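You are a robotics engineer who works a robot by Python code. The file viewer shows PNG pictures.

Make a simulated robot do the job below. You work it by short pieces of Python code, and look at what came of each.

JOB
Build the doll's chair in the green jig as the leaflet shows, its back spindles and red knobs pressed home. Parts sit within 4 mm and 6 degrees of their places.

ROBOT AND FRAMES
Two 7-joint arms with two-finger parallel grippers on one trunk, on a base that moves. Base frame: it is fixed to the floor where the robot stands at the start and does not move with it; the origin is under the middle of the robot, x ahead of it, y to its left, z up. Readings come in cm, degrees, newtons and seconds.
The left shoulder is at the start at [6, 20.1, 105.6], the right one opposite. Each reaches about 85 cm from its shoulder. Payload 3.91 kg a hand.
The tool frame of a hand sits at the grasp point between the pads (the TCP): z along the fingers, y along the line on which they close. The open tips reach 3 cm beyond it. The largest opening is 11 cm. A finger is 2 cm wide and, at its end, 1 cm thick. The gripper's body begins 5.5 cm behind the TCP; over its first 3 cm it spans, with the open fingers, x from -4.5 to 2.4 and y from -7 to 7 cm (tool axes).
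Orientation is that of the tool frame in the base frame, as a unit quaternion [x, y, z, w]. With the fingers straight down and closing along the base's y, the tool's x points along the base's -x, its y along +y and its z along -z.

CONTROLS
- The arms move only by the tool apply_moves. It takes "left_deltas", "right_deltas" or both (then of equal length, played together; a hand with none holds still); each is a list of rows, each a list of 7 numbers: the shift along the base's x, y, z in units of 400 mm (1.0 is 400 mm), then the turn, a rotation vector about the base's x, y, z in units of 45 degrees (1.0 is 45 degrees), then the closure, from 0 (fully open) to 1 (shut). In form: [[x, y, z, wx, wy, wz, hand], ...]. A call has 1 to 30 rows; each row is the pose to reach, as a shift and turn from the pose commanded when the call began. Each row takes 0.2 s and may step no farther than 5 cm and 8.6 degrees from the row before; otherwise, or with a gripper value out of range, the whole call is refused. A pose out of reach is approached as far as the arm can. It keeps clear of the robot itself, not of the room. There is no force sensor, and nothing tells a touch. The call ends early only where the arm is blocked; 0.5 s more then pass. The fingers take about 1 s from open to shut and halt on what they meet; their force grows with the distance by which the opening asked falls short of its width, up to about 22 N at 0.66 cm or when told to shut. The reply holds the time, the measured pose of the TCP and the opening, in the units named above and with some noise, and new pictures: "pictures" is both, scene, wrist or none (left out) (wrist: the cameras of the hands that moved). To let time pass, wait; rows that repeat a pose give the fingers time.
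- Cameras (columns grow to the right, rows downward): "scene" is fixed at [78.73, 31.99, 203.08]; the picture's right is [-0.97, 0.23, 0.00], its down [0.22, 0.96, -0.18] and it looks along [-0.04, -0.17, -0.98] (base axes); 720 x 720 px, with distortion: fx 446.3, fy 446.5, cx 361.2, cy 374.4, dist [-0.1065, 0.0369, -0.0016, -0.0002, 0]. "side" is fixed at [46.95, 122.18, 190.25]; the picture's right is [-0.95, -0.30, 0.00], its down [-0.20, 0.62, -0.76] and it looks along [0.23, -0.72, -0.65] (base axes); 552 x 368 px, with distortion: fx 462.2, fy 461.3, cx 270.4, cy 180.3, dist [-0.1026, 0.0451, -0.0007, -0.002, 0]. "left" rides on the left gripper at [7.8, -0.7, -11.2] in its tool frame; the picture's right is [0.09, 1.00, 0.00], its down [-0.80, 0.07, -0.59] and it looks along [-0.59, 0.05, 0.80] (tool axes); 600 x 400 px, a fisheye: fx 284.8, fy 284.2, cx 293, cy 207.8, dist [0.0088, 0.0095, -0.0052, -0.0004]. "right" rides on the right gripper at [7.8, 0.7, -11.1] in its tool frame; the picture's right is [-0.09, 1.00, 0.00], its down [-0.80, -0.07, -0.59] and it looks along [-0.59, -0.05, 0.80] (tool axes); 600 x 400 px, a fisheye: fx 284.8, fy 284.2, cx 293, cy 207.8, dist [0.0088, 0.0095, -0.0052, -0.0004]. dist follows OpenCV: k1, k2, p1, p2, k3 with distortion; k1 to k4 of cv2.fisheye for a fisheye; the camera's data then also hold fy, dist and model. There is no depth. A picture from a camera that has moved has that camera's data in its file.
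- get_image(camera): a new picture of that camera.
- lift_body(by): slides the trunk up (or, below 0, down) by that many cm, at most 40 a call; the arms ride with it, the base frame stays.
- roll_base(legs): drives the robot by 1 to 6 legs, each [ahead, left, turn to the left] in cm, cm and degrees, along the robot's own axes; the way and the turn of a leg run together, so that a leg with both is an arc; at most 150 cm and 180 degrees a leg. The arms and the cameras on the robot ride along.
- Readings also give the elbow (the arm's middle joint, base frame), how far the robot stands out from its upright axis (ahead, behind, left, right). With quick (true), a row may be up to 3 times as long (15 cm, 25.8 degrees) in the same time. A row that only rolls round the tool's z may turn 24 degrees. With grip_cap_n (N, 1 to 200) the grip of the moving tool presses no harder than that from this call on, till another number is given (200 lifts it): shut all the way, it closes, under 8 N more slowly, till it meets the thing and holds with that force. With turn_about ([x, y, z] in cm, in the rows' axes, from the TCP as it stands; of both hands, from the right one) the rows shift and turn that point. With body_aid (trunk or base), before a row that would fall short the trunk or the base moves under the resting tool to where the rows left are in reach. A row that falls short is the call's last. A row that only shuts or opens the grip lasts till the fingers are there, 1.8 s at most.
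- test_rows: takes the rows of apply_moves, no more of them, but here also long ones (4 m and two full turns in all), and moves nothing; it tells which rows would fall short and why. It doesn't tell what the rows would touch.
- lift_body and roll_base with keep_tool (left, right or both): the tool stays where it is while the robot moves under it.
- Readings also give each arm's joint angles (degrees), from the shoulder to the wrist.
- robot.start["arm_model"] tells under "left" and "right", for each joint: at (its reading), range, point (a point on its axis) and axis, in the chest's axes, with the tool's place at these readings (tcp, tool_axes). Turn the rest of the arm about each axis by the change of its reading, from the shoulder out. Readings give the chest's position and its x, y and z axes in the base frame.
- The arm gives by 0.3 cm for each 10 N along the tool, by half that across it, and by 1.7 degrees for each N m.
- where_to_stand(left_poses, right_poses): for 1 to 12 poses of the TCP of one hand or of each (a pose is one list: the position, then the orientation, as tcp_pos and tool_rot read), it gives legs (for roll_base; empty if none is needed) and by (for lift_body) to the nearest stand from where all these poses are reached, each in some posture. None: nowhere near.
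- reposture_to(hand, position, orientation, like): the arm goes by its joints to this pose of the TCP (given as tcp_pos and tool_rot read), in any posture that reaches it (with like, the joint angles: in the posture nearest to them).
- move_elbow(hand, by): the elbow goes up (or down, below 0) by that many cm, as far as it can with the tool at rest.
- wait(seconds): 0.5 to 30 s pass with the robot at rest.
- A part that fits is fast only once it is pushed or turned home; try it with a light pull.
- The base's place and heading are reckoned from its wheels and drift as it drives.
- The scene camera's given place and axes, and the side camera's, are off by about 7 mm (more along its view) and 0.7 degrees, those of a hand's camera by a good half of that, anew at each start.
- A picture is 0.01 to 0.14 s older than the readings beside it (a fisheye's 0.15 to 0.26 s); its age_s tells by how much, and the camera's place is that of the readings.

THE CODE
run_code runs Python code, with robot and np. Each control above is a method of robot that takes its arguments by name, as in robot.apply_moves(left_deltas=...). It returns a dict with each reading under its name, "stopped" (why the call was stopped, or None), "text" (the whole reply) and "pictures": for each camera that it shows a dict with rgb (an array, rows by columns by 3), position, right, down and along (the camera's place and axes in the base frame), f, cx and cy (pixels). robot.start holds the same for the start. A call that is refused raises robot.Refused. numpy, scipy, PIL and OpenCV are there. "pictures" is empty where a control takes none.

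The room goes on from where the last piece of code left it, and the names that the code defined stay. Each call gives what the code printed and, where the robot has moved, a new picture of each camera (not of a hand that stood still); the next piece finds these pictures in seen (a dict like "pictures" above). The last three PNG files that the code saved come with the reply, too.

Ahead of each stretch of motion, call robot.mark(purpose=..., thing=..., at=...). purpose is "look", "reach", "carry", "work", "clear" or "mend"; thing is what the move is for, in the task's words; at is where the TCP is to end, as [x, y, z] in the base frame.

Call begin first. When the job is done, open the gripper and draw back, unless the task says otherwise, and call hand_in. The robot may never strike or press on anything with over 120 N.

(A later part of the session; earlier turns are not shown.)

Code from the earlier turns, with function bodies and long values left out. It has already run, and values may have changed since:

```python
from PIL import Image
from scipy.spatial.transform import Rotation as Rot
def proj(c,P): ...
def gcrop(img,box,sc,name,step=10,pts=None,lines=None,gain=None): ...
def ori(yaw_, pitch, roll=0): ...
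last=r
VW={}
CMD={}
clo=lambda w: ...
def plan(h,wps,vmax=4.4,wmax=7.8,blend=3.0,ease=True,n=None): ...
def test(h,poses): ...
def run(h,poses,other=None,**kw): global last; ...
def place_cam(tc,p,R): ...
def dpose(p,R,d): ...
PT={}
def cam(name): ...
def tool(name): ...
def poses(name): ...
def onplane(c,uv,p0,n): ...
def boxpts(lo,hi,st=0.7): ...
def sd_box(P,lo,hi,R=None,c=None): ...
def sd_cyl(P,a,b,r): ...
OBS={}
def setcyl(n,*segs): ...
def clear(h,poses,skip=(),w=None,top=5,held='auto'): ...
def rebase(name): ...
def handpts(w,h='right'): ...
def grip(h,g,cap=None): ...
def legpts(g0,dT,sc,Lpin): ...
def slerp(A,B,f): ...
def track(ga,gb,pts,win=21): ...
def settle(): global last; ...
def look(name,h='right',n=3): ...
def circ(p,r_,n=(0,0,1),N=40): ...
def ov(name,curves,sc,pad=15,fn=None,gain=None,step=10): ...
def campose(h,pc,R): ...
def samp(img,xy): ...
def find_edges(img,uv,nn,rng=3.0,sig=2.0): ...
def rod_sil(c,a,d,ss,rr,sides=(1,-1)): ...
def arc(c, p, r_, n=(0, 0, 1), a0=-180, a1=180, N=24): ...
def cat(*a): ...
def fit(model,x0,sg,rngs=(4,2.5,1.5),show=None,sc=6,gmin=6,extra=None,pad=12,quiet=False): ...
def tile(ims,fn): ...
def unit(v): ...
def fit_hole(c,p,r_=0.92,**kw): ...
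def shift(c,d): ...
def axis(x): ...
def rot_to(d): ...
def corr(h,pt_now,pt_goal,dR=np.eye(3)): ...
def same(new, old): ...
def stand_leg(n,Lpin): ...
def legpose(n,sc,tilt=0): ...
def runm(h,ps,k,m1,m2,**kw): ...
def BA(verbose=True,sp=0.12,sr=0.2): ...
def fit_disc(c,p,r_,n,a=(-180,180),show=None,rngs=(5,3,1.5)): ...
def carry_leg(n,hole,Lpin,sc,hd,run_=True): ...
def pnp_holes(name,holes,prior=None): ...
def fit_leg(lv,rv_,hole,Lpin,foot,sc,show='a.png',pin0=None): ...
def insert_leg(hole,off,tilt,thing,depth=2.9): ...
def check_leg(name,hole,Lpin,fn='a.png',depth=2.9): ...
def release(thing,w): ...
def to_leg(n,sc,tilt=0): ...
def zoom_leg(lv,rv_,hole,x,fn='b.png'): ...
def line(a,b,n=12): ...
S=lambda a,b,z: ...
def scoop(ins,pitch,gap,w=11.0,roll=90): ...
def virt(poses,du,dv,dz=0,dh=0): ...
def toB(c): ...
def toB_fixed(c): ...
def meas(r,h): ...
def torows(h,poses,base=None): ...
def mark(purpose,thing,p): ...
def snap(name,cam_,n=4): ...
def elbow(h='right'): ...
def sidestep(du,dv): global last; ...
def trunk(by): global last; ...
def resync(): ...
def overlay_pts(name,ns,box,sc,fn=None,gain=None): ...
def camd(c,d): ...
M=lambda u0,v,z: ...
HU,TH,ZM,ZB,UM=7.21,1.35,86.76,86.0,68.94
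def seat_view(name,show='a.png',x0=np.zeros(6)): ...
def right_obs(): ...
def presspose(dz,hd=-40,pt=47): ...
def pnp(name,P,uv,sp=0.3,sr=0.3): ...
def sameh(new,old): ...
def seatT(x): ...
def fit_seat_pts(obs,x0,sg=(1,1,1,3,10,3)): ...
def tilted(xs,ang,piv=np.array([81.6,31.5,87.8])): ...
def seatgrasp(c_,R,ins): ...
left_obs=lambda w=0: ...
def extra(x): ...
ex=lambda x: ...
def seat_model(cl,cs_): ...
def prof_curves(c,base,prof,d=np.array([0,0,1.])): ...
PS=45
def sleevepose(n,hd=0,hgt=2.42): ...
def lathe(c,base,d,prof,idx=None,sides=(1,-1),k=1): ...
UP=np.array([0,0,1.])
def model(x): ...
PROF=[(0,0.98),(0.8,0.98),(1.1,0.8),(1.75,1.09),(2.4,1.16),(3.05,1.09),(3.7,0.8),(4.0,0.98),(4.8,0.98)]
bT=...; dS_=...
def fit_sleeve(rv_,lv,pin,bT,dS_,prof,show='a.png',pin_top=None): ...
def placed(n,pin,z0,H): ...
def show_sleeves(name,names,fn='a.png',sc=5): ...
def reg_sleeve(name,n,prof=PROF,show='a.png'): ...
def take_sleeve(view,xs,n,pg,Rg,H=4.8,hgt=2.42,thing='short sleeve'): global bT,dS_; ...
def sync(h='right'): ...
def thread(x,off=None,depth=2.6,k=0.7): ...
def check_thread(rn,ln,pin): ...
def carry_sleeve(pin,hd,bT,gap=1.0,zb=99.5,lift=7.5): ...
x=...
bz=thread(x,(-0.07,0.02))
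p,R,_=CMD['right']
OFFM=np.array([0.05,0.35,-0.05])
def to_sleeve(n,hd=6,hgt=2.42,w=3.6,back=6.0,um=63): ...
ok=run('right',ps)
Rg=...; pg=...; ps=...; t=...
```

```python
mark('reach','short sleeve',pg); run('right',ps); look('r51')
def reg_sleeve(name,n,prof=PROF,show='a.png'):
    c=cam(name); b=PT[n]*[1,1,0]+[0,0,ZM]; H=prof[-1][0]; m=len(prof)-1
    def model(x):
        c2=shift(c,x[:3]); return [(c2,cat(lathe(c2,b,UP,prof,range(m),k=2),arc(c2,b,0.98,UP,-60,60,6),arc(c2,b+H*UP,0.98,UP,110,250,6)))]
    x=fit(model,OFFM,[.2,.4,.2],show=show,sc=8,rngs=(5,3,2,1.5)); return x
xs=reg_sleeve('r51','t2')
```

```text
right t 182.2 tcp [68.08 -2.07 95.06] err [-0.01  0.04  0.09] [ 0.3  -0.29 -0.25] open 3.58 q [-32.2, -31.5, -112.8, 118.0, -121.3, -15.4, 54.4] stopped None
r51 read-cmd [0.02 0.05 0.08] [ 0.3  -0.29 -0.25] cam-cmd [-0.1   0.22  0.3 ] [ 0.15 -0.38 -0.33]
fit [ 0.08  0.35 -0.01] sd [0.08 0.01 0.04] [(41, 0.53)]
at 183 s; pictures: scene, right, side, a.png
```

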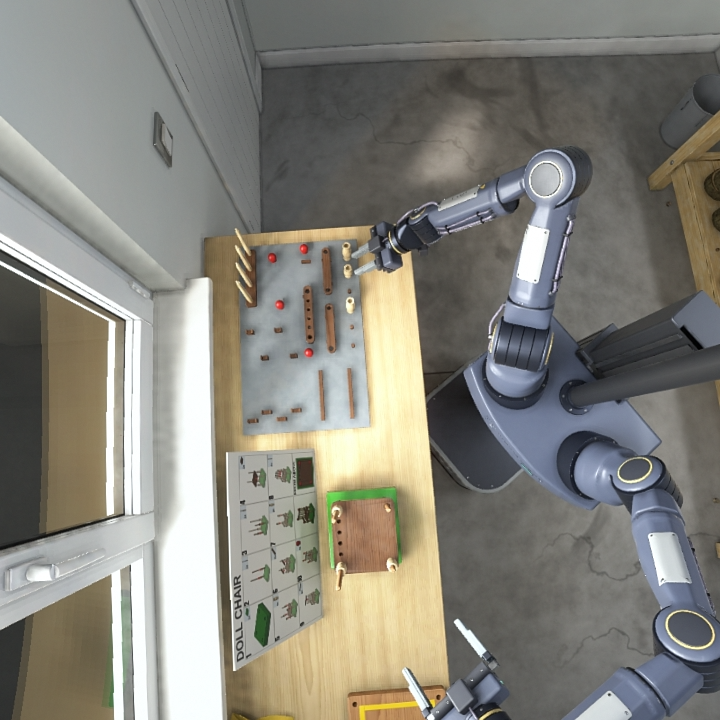

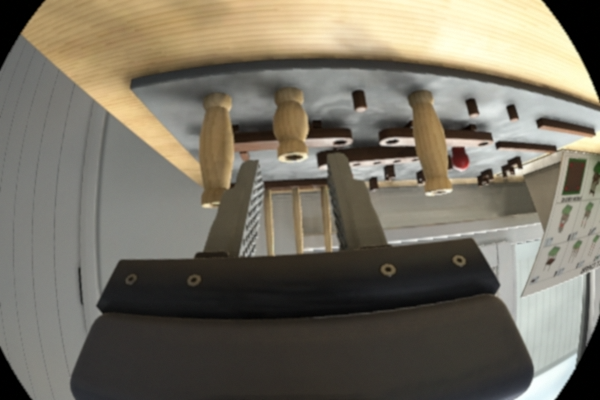

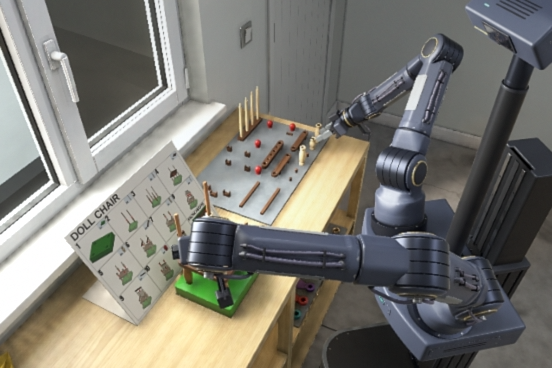

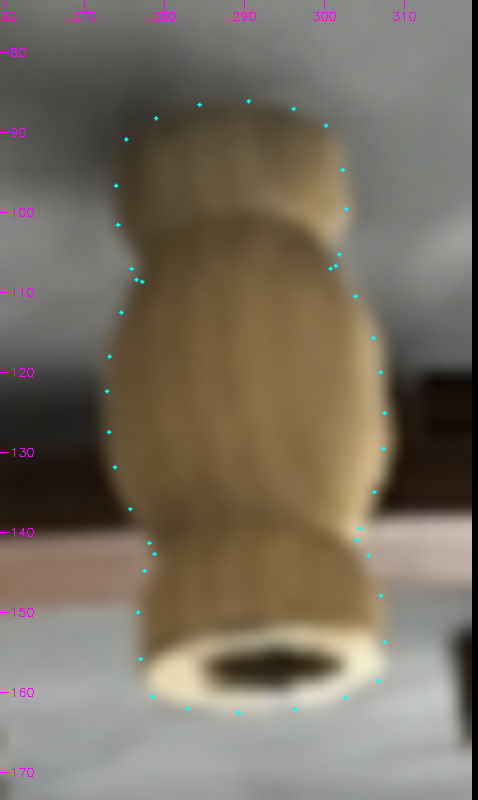

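```python
take_sleeve('r51',xs,'t2',pg,Rg); print(last['right_opening']); snap('r52','right'); sync()
if abs(last['right_opening']-2.2)<0.1:
    ps,t=carry_sleeve('FR',35,bT,gap=0.8)
    if 'every row' in t:
        mark('carry','short sleeve',ps[-1][0]-[0,0,7.5]); run('right',ps)
        look('r53'); snap('l35','left')
        x=fit_sleeve('r53','l35','FR',bT,dS_,PROF)
```

```text
clear: [(('finger', 't1'), np.float64(0.37), 3), (('finger', 't2'), np.float64(0.44), 3), (('finger', 'mat'), np.float64(0.65), 3), (('finger', 'bench'), np.float64(1.41), 3)] rows 4
right t 183.8 tcp [71.19 -1.84 90.27] err [-0.12 -0.41  0.03] [-0.16  0.06 -0.16] open 3.58 q [-42.8, -44.2, -115.4, 113.7, -121.6, -3.8, 48.8] stopped None
right t 184.8 tcp [71.05 -1.73 90.3 ] err [-0.26 -0.31  0.06] [-0.13  0.17 -0.27] open 2.19 q [-42.7, -44.0, -115.4, 113.8, -121.6, -3.8, 48.8] stopped None
2.19
sync [-0.2  -0.31  0.03] [-0.12  0.09 -0.26]
clear: [(('held', 'legjFR'), np.float64(0.74), 16), (('finger', 't1'), np.float64(0.8), 0), (('finger', 'legjFR'), np.float64(1.58), 16), (('held', 't1'), np.float64(2.18), 0), (('held', 'mat'), np.float64(3.15), 0), (('finger', 'mat'), np.float64(3.86), 0)] rows 17
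every row is in reach
clear: [(('held', 'legjFR'), np.float64(-1.64), 1), (('held', 'seatP'), np.float64(-0.18), 2), (('finger', 'seatP'), np.float64(0.53), 2), (('finger', 'legjFR'), np.float64(0.56), 0), (('body', 'legjFR'), np.float64(3.55), 2), (('body', 'seatP'), np.float64(6.97), 2)] rows 3
right t 189.6 tcp [ 66.01  57.49 110.08] err [ 0.03 -0.35 -0.41] [0.06 0.05 0.16] open 2.19 q [-80.7, 83.7, -108.0, 119.2, -85.2, -57.5, 127.4] stopped None
r53 read-cmd [ 0.14 -0.39 -0.41] [0.06 0.05 0.16] cam-cmd [ 0.05 -0.33 -0.39] [ 0.07 -0.17  0.08]
fit [ 66.97  58.06 106.72  -1.37  -0.62  66.77  58.25 106.21  -0.24  -0.21   0.23   0.46] sd [0.06 0.12 0.07 0.56 0.48 0.06 0.13 0.07 0.07 0.12 0.07 0.01] [(49, 0.35), (43, 0.38)]
bottom-pin [ 0.21 -0.19  0.51] tilt [-1.37 -0.62] pin moved [-0.09 -0.19 -0.  ] predicted [ 0.1  -0.36  0.4 ]
at 190 s; pictures: scene, right, side, a.png
```

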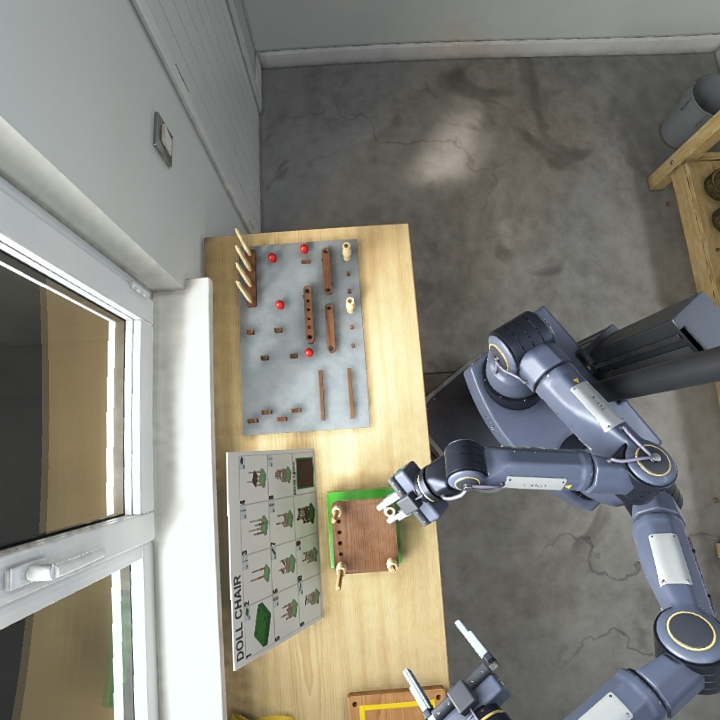

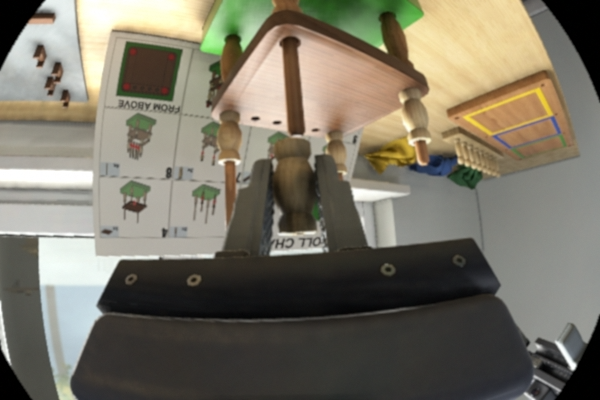

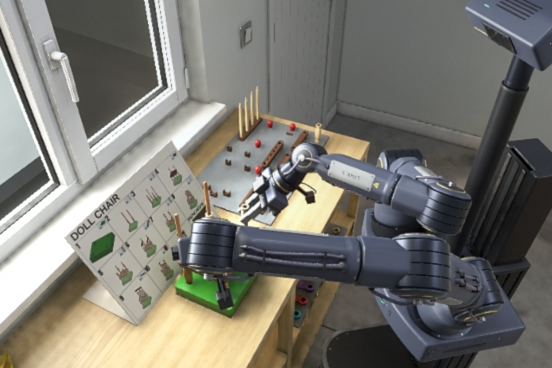

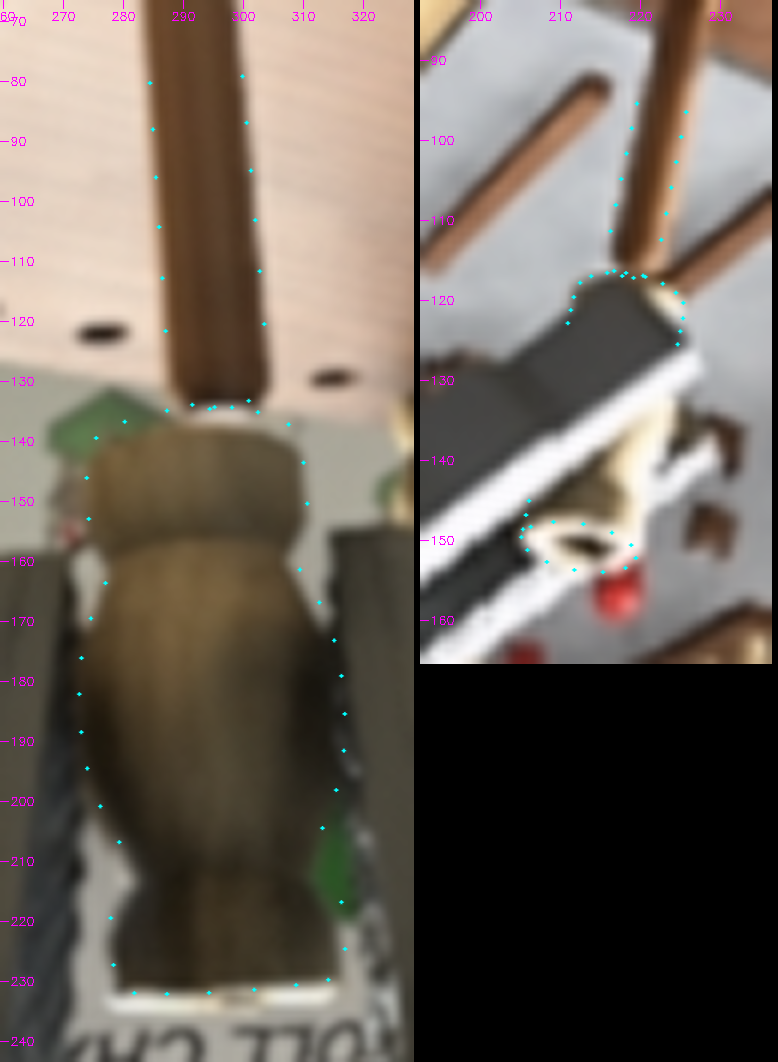

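```python
print(last['text'])
gcrop(snap('tmpS','side',3)['rgb'],(330,110,552,330),4,'b.png',step=50);
```

```text
clock: 190.1
left_tcp_pos: [73.31, 70.61, 123.75]
left_tool_rot: [0.481, 0.807, -0.174, 0.294]
left_opening: 10.98
left_joint angles: [1.7, 39.5, 19.2, 46.7, 6.8, 89.2, -75.2]
left_elbow: [37.06, 73.09, 135.02]
right_tcp_pos: [74.79, 45.85, 110.15]
right_tool_rot: [-0.206, 0.901, 0.086, 0.373]
right_opening: 2.19
right_joint angles: [-80.7, 83.7, -107.9, 119.3, -85.1, -57.4, 127.2]
right_elbow: [31.74, 48.0, 125.45]
trunk travel left (down, up): [-54.9, 4.1]
robot x, y, heading: [26.0, 34.43, 26.1]
stands out: [65.7, 28.7, 37.1, 28.7]
chest position: [25.79, 34.64, 110.56]
chest axes: [[0.8971, 0.4419, -0.002], [-0.4419, 0.8971, -0.0009], [0.0014, 0.0017, 1.0]]
at 190 s; pictures: b.png
```

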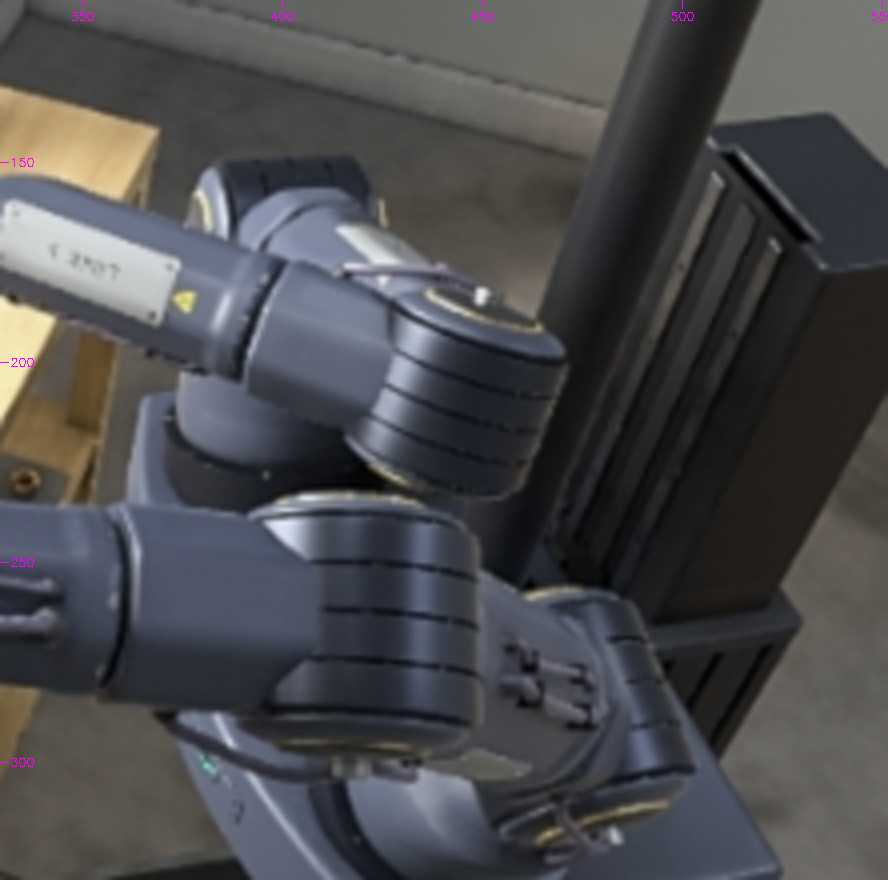

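```python
bz=thread(x,(0.13,-0.24))
check_thread('r54','l36','FR'); print(last['right_elbow'])
p,R,_=CMD['right']; ps=plan('right',[(p+[0,0,99.7-bz],R)],vmax=2.0); clear('right',ps,w=2.3,top=7); print(test('right',ps))
```

```text
right t 191.7 tcp [ 66.13  57.91 107.26] err [ 0.21 -0.19 -0.14] [ 0.06 -0.03  0.02] open 2.19 q [-79.2, 86.6, -104.2, 120.4, -80.1, -56.8, 125.5] stopped None
r54 read-cmd [ 0.2  -0.2  -0.13] [ 0.06 -0.03  0.02] cam-cmd [ 0.09 -0.12 -0.19] [ 0.14 -0.2   0.12]
[31.88, 49.03, 123.81]
clear: [(('held', 'legjFR'), np.float64(-1.38), 0), (('finger', 'legjFR'), np.float64(0.29), 0), (('held', 'seatP'), np.float64(0.31), 2), (('finger', 'seatP'), np.float64(1.01), 2), (('body', 'legjFR'), np.float64(3.81), 2), (('finger', 'sBR'), np.float64(7.18), 1), (('body', 'seatP'), np.float64(7.37), 2)] rows 3
every row is in reach
at 192 s; pictures: scene, right, side, a.png
```

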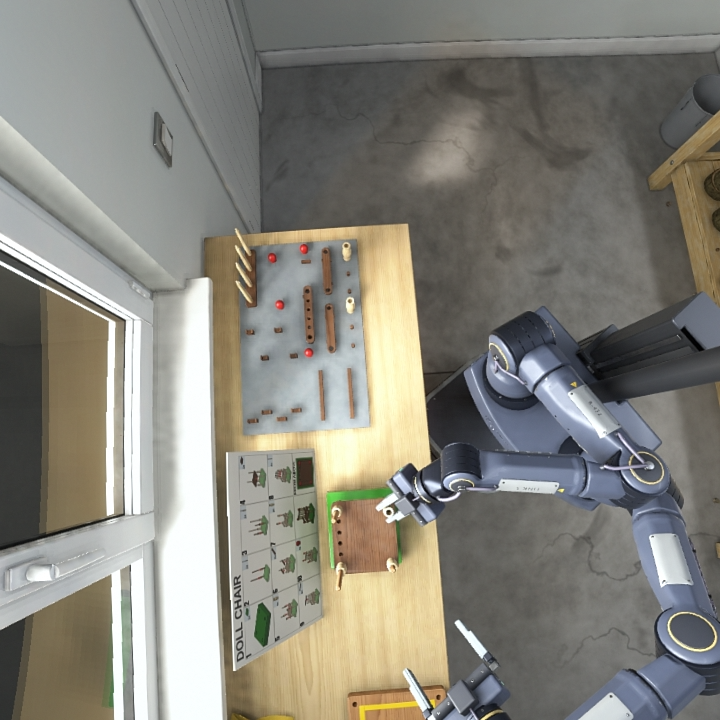

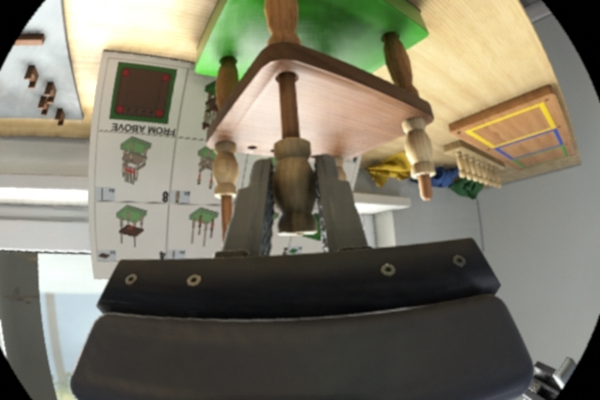

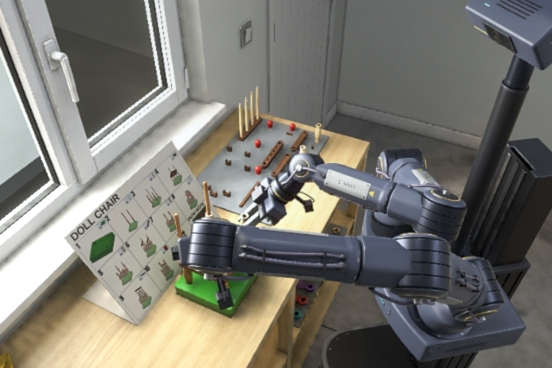

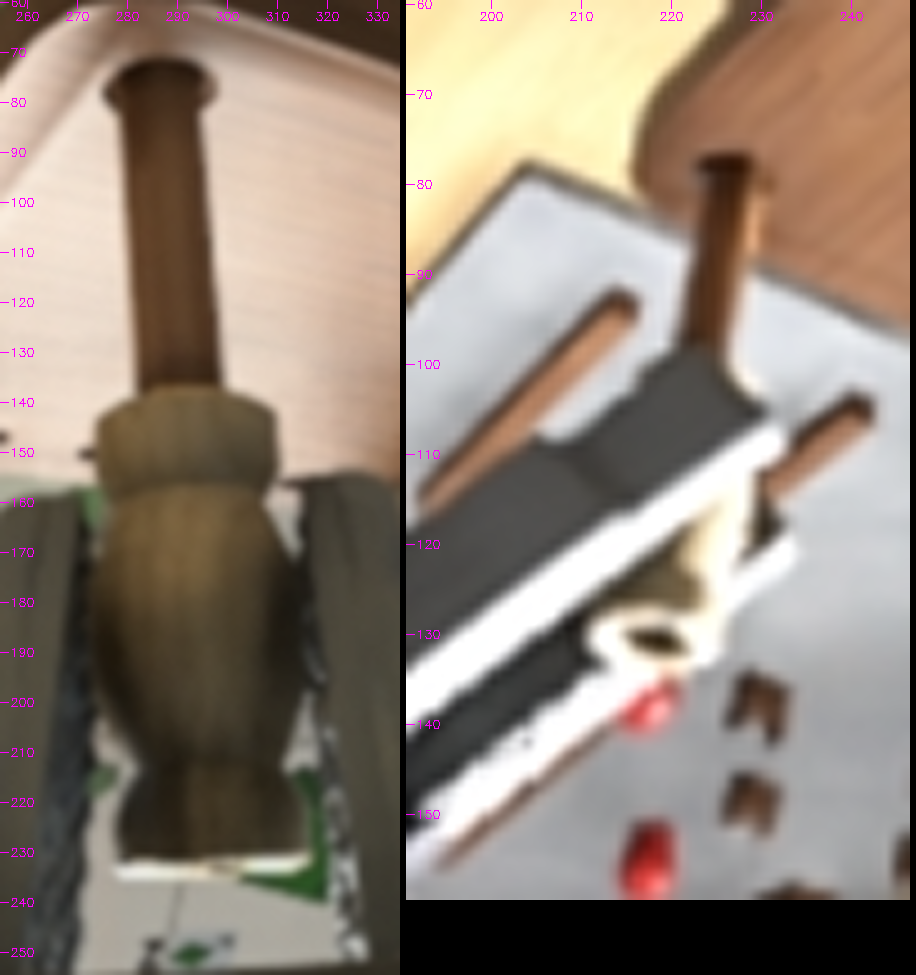

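```python
p,R,_=CMD['right']; ps=plan('right',[(p+[0,0,-4.25],R)],vmax=2.0)
ok=run('right',ps)
if ok:
    release('short sleeve',3.6); snap('r55','right'); placed('sFR','FR',99.5,4.8)
snap('S15','scene',8); snap('l37','left',6)
AR={'a1':(PT['a1R'],PT['a1L']),'a2':(PT['a2R'],PT['a2L'])}
print(AR)
ims=[]
for nm in ['r43','r47','r51']:
    c=cam(nm); pts=np.vstack([AR['a1'],AR['a2']]); uv=proj(c,pts); ims.append(gcrop(c['rgb'],(100,105,520,200),3,None,pts=uv,step=20))
Image.fromarray(np.vstack(ims)).save('a.png')
c=cam('S15'); gcrop(c['rgb'],(232,225,375,375),7,'b.png',pts=proj(c,np.vstack([AR['a1'],AR['a2']])));
```

```text
right t 193.5 tcp [ 66.05  57.82 103.05] err [ 0.13 -0.29 -0.1 ] [ 0.06 -0.03  0.02] open 2.19 q [-77.8, 89.8, -98.6, 122.7, -71.8, -54.6, 121.1] stopped None
right t 194.2 tcp [ 66.07  57.86 103.09] err [ 0.15 -0.24 -0.06] [-0.03 -0.07 -0.02] open 3.6 q [-77.8, 89.7, -98.6, 122.6, -72.1, -54.6, 121.2] stopped None
{'a1': (array([78.03, -7.75, 88.45]), array([77.97,  3.13, 88.45])), 'a2': (array([77.99,  8.19, 88.45]), array([77.81, 19.14, 88.45]))}
at 194 s; pictures: scene, right, side, a.png, b.png
```

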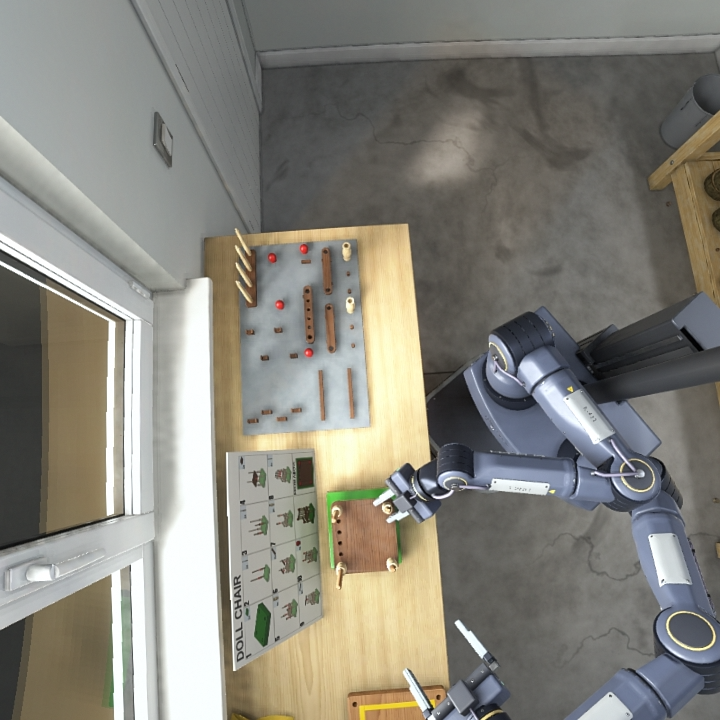

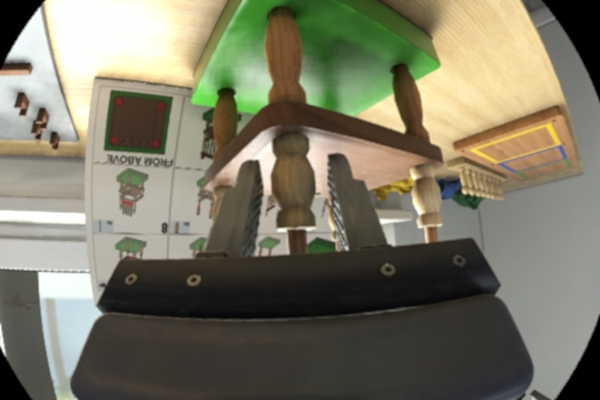

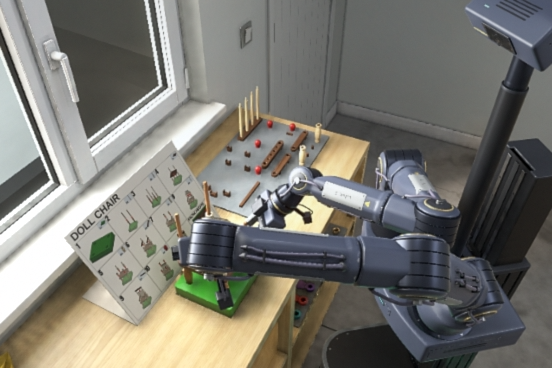

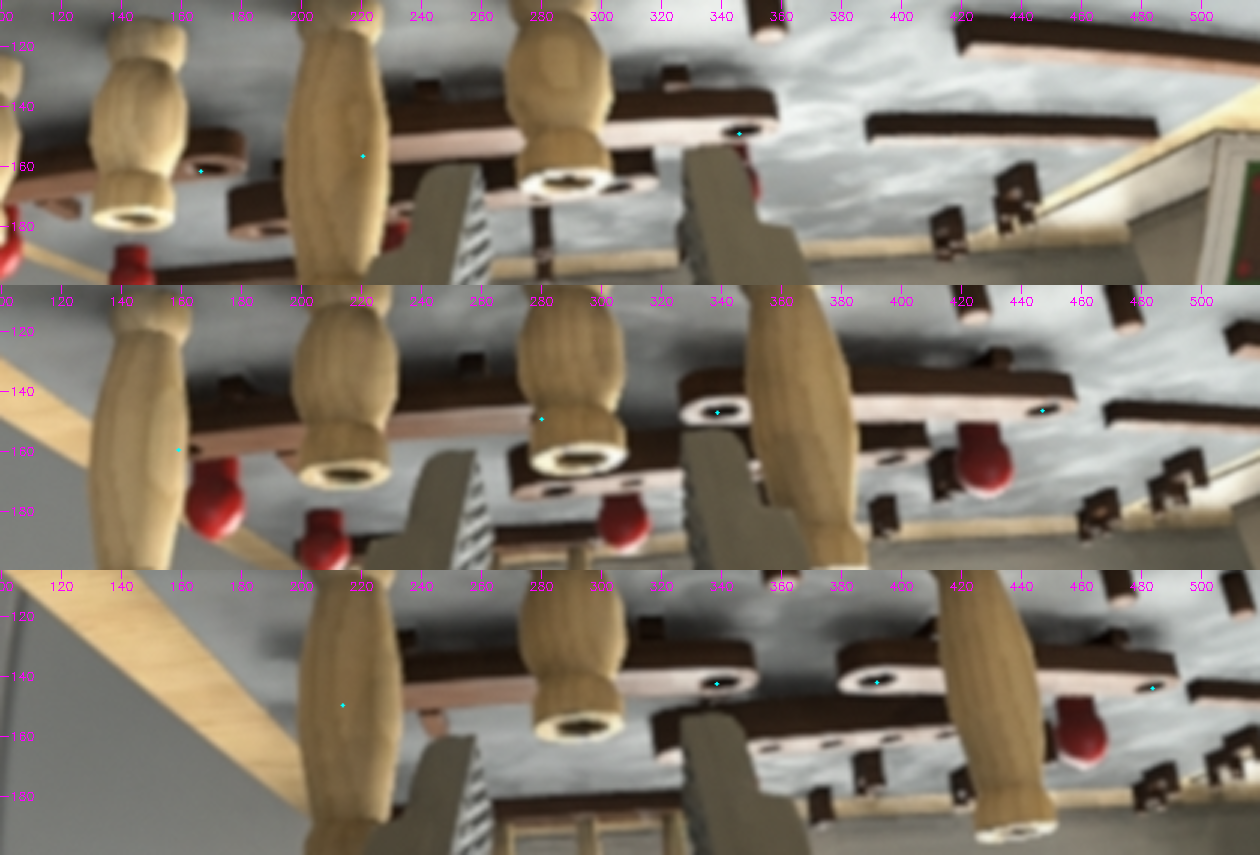

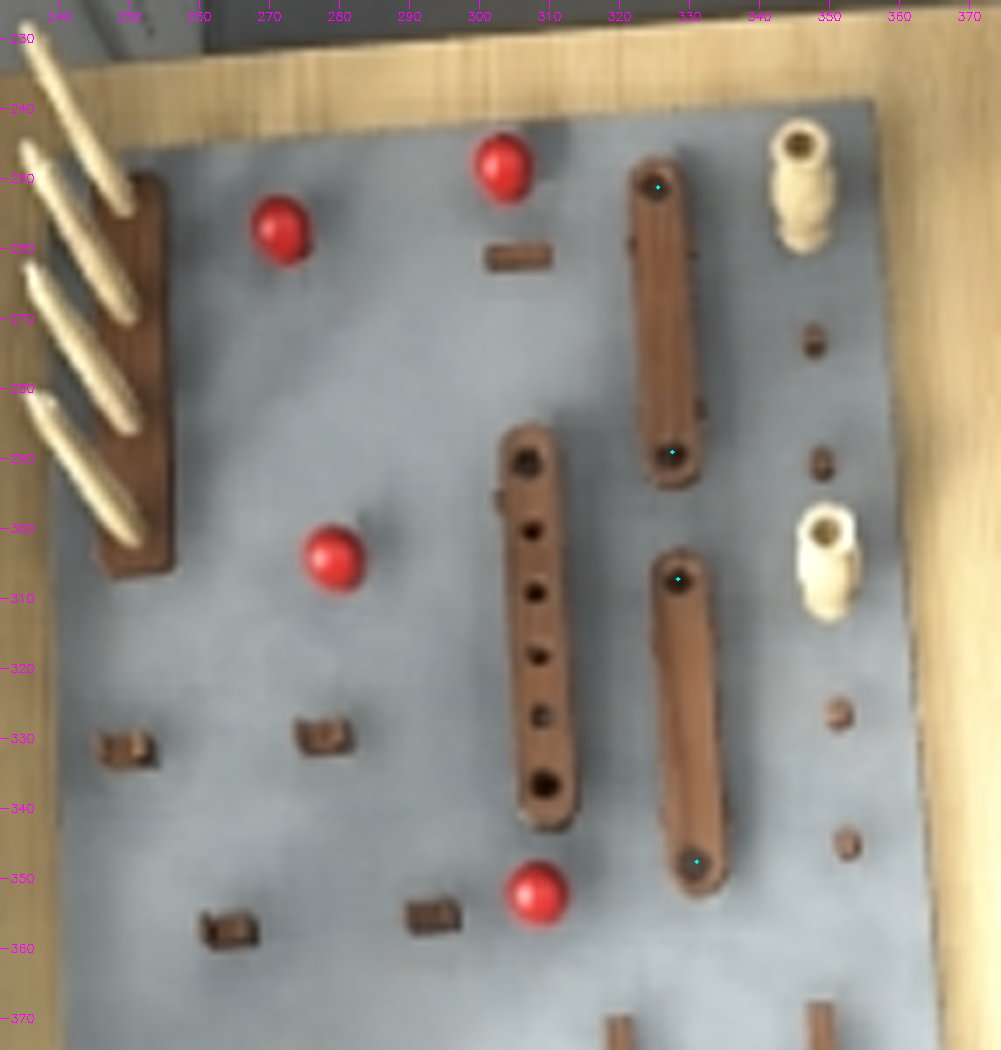

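```python
def barframe(yaw,tx=0,ty=0): return Rot.from_euler('z',yaw,degrees=True).as_matrix()@Rot.from_euler('xy',[tx,ty],degrees=True).as_matrix()
def bar_curves(c0,R,L=5.45,r=1.0,T=0.9,rh=0.7):
    t=np.linspace(-np.pi/2,np.pi/2,12); e=np.c_[L+r*np.cos(t),r*np.sin(t),0*t]; o=np.vstack([e,-e,e[:1]])
    return [o@R.T+c0,(o-[0,0,T])@R.T+c0]+[circ(c0+R@[s*L,0,0],rh,R[:,2]) for s in(1,-1)]
A2=(PT['a2R']+PT['a2L'])/2; A1=(PT['a1R']+PT['a1L'])/2
ims=[]
for nm in ['r43','r47','r51']:
    c=cam(nm); Ls=[proj(c,k) for k in bar_curves(A2,barframe(90.9))+bar_curves(A1,barframe(90.3))]
    ims.append(gcrop(c['rgb'],(150,122,500,170),4,None,lines=Ls,step=20)); ims.append(gcrop(c['rgb'],(150,122,500,170),4,None,step=20,gain=0.6))
Image.fromarray(np.vstack(ims)).save('a.png')
```

```text
at 194 s; pictures: a.png
```

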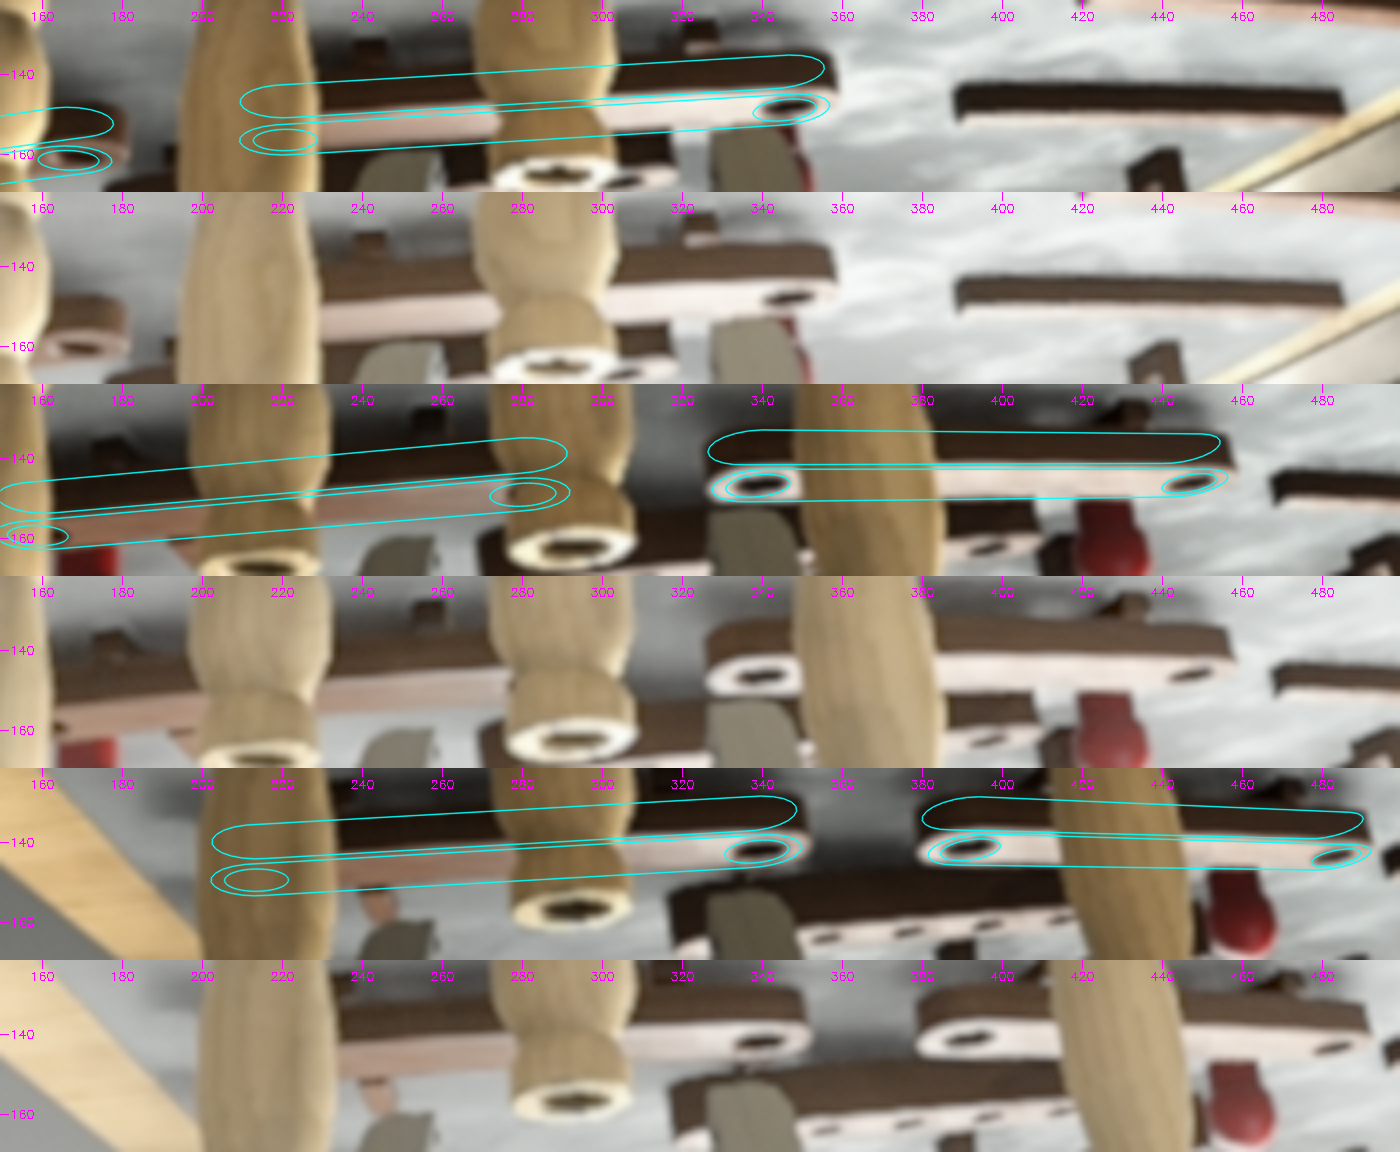

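```python
def setbar(n,c0,R,L,r,T): OBS[n]=lambda P,c0=np.array(c0),R=R:sd_box(P,(-L-r,-r,-T),(L+r,r,0),R,c0)
A2=A2*[1,1,0]+[0,0,88.4]; A1=A1*[1,1,0]+[0,0,88.4]; RL=np.array([83.38,9.55,88.45])
setbar('a2',A2,barframe(90.9),5.45,1.15,1.0); setbar('a1',A1,barframe(90.3),5.45,1.15,1.0); setbar('rail',RL,barframe(91),6.17,1.15,1.2)
setcyl('stubs',*[((72.25,v,86.7),(72.25,v,88.8),0.45) for v in(18.7,13.72,3.74,-1.32)])
PA=68
def barpose(c0,hd,zt=90.18,P=PA,T=0.9):
    R=ori(hd,P,180); m=c0-[0,0,T/2]; s=(zt-m[2])/np.sin(np.radians(P)); return m-s*R[:,2],R
pg,Rg=barpose(A2,-89.1); ph=pg-4.0*Rg[:,2]
p0,R0_,g=CMD['right']; hz=unit(R0_[:,2]*[1,1,0])
wps=[(p0-hz*3+[0,0,3.3],R0_),(p0-hz*4.5+[0,-2,7],ori(28,47,180)),((69,36,107),ori(-30,62,180)),(ph+[-1,4,5],ori(-83,PA,180)),(ph-OFFM,Rg,clo(3.8))]
ps=plan('right',wps,blend=2.5); clear('right',ps,w=3.8,top=7,held=None)
clear('right',ps+[(pg,Rg,clo(3.8))],w=3.8,top=7,held=None)
Rp=ori(0.5,PA,180); off=Rg.T@(A2-pg); cL=(PT['pBL']+PT['pFL'])/2*[1,1,0]
phov=cL+[0,0,115.45+0.8+0.9]-Rp@off
full=ps+[(pg,Rg,1),(pg+[0,0,8],Rg,1),(np.array([70,42,118.]),ori(-40,PA,180),1),(phov,Rp,1),(phov-[0,0,12],Rp,1)]
print(test('right',full))
```

```text
clear: [(('finger', 'sFR'), np.float64(0.48), 0), (('finger', 'legjFR'), np.float64(1.04), 0), (('finger', 'seatP'), np.float64(1.44), 0), (('finger', 'a2'), np.float64(2.48), 19), (('finger', 'rail'), np.float64(2.73), 19), (('finger', 'stubs'), np.float64(3.32), 19), (('finger', 'mat'), np.float64(4.02), 19)] rows 20
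clear: [(('finger', 'mat'), np.float64(0.26), 20), (('finger', 'sFR'), np.float64(0.48), 0), (('finger', 'a2'), np.float64(0.75), 20), (('finger', 'bench'), np.float64(1.02), 20), (('finger', 'legjFR'), np.float64(1.04), 0), (('finger', 'rail'), np.float64(1.36), 20), (('finger', 'seatP'), np.float64(1.44), 0)] rows 21
every row is in reach
at 194 s; pictures: scene, side
```

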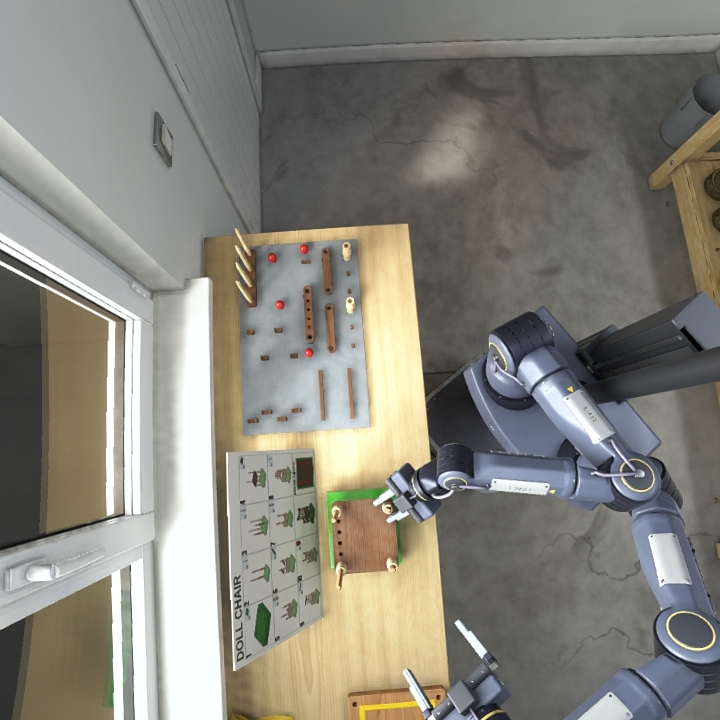

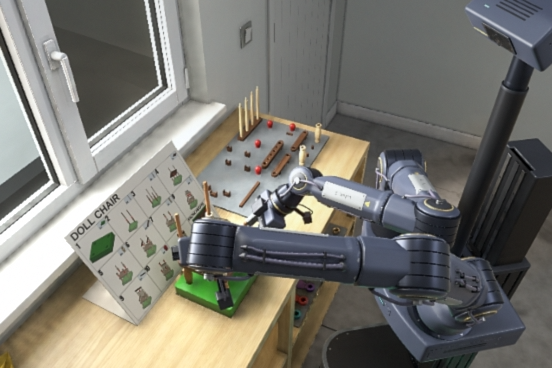

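```python
sync()
p0,R0_,g=CMD['right']; hz=unit(R0_[:,2]*[1,1,0]); ph=pg-3.5*Rg[:,2]
wps=[(p0-hz*3+[0,0,3.3],R0_),(p0-hz*4.5+[0,-2,7],ori(28,47,180)),((69,36,107),ori(-30,62,180)),(ph+[-1,4,5],ori(-83,PA,180)),(ph-OFFM,Rg,clo(3.8))]
ps=plan('right',wps,blend=2.5); clear('right',ps,w=3.8,top=5,held=None)
mark('reach','arm rest',pg); run('right',ps); look('r56')
_=ov('r56',bar_curves(A2,barframe(90.9),r=1.15,rh=0.58)+bar_curves(RL,barframe(91),L=6.17,r=1.15,rh=0.58,T=1.2),4,fn='a.png')
```

```text
sync [ 0.2  -0.2  -0.02] [-0.   -0.12  0.04]
clear: [(('finger', 'sFR'), np.float64(0.72), 0), (('finger', 'legjFR'), np.float64(1.14), 1), (('finger', 'seatP'), np.float64(1.43), 0), (('finger', 'a2'), np.float64(2.04), 19), (('finger', 'rail'), np.float64(2.34), 19)] rows 20
right t 201.1 tcp [77.87 15.28 93.33] err [ 0.06 -0.24 -0.15] [-0.05 -0.28  0.26] open 3.8 q [-3.4, 39.7, -56.6, 100.8, -7.3, 37.5, 90.9] stopped None
r56 read-cmd [ 0.07 -0.22 -0.16] [-0.05 -0.28  0.26] cam-cmd [-0.01 -0.06 -0.25] [-0.22 -0.27  0.34]
at 202 s; pictures: scene, right, side, a.png
```

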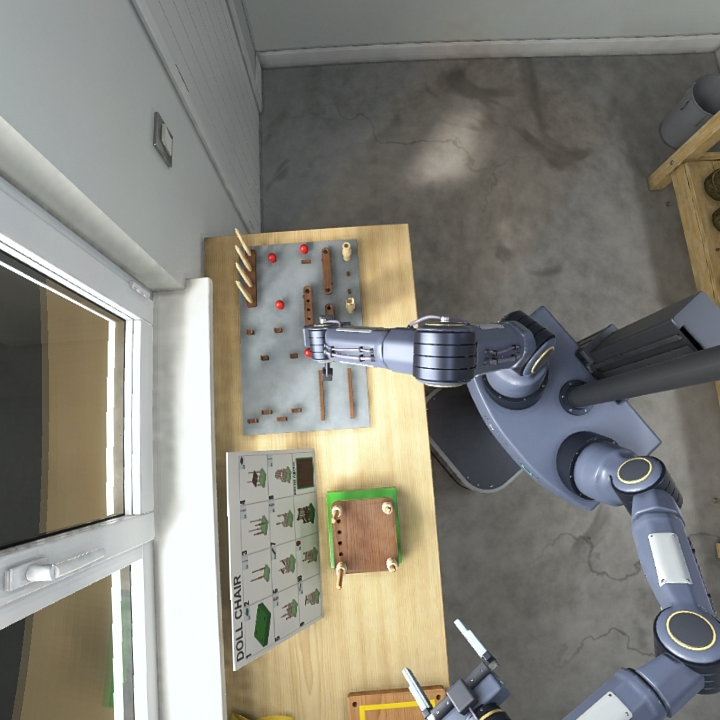

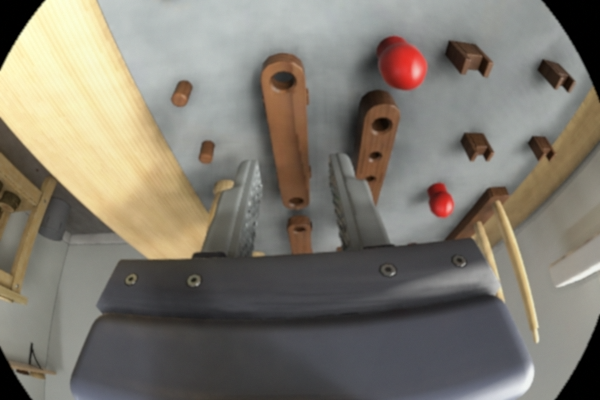

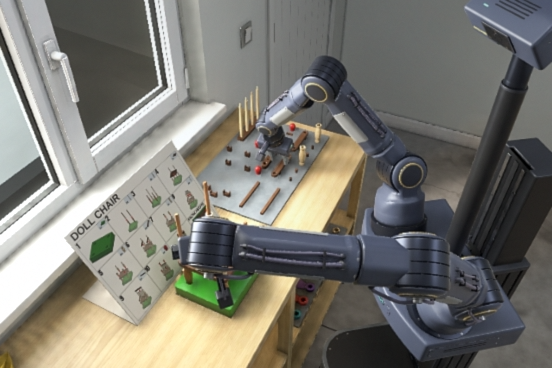

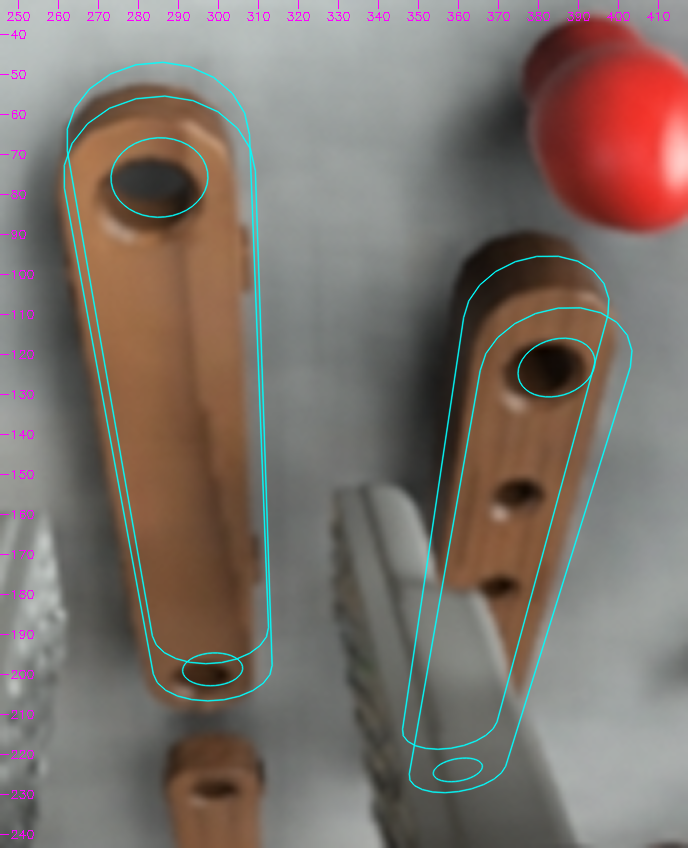

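```python
def bar_pts(c,c0,R,L,r,T,rh,near_bottom=True,holes=(1,-1),sides=(1,-1),srange=(-1,1),ends=(1,-1),ns=12):
    """edge points of a flat bar seen from above: top outline, hole rims"""
    out=[]
    for sg in sides: out.append(line(c0+R@[srange[0]*L,sg*r,0],c0+R@[srange[1]*L,sg*r,0],ns))
    for e in ends:
        t=np.linspace(-1.3,1.3,9); P=np.c_[e*(L+r*np.cos(t)),r*np.sin(t),0*t]; Tn=np.c_[-e*np.sin(t),np.cos(t),0*t]
        near=(R.T@(c['position']-c0))[0]*e>L+r
        if near and near_bottom: P[:,2]=-T
        out.append((P@R.T+c0,Tn@R.T))
    for e in holes: out.append(arc(c,c0+R@[e*L,0,-0.1],rh,R[:,2],N=14))
    return cat(*out)
def fit_bar(name,c0,yaw,L=5.5,r=1.05,T=0.9,rh=0.58,sg=[.4,.4,.12,2,.1,.05,.1],show='a.png',**kw):
    c=cam(name)
    def model(x): return [(c,bar_pts(c,x[:3],barframe(x[3]),L,x[4],x[6],x[5],**kw))]
    return fit(model,[*c0,yaw,r,rh,T],sg,show=show,sc=6,rngs=(5,3,2,1.5))
xb=fit_bar('r56',A2+[-0.12,-0.2,0],90.9)
```

```text
fit [77.7  13.34 88.41 90.37  1.06  0.56  1.07] sd [0.01 0.03 0.03 0.09 0.01 0.01 0.04] [(69, 0.16)]
at 202 s; pictures: a.png
```

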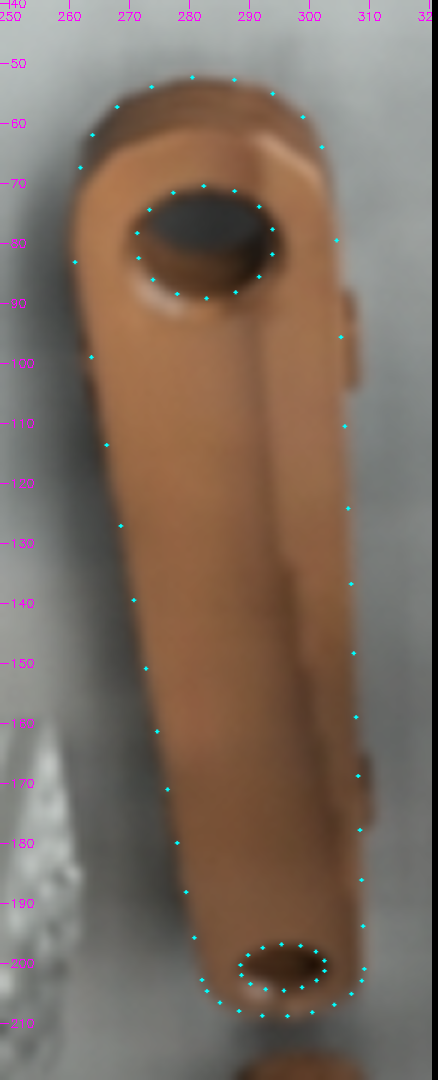

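```python
rebase('r56')
pg,Rg=barpose(xb[:3],xb[3]-180,zt=90.22,T=1.0)
ps=plan('right',[(pg,Rg)],vmax=2.0); clear('right',ps,w=3.8,top=4,held=None)
run('right',ps); grip('right',1.0)
snap('r57','right'); poses('r57')
xb2=fit_bar('r57',xb[:3],xb[3],r=1.06,T=1.0,rh=0.56,srange=(0,1))
```

```text
clear: [(('finger', 'mat'), np.float64(0.3), 2), (('finger', 'a2'), np.float64(0.53), 2), (('finger', 'bench'), np.float64(1.06), 2), (('finger', 'rail'), np.float64(1.47), 1)] rows 3
right t 202.6 tcp [77.6  14.41 90.17] err [-0.09  0.14 -0.05] [ 0.14  0.27 -0.31] open 3.8 q [1.5, 43.0, -53.9, 100.6, -5.3, 33.8, 90.2] stopped None
right t 203.3 tcp [77.59 14.43 90.17] err [-0.1   0.16 -0.05] [ 0.22  0.23 -0.13] open 2.13 q [1.5, 43.1, -53.9, 100.6, -5.3, 33.9, 90.2] stopped None
r57 read-cmd [-0.1   0.16 -0.05] [ 0.22  0.23 -0.13] cam-cmd [-0.1   0.15 -0.01] [ 0.08  0.18 -0.11]
fit [77.57 13.32 88.4  90.1   1.08  0.55  1.06] sd [0.01 0.03 0.03 0.11 0.01 0.01 0.03] [(66, 0.33)]
at 203 s; pictures: scene, right, side, a.png
```

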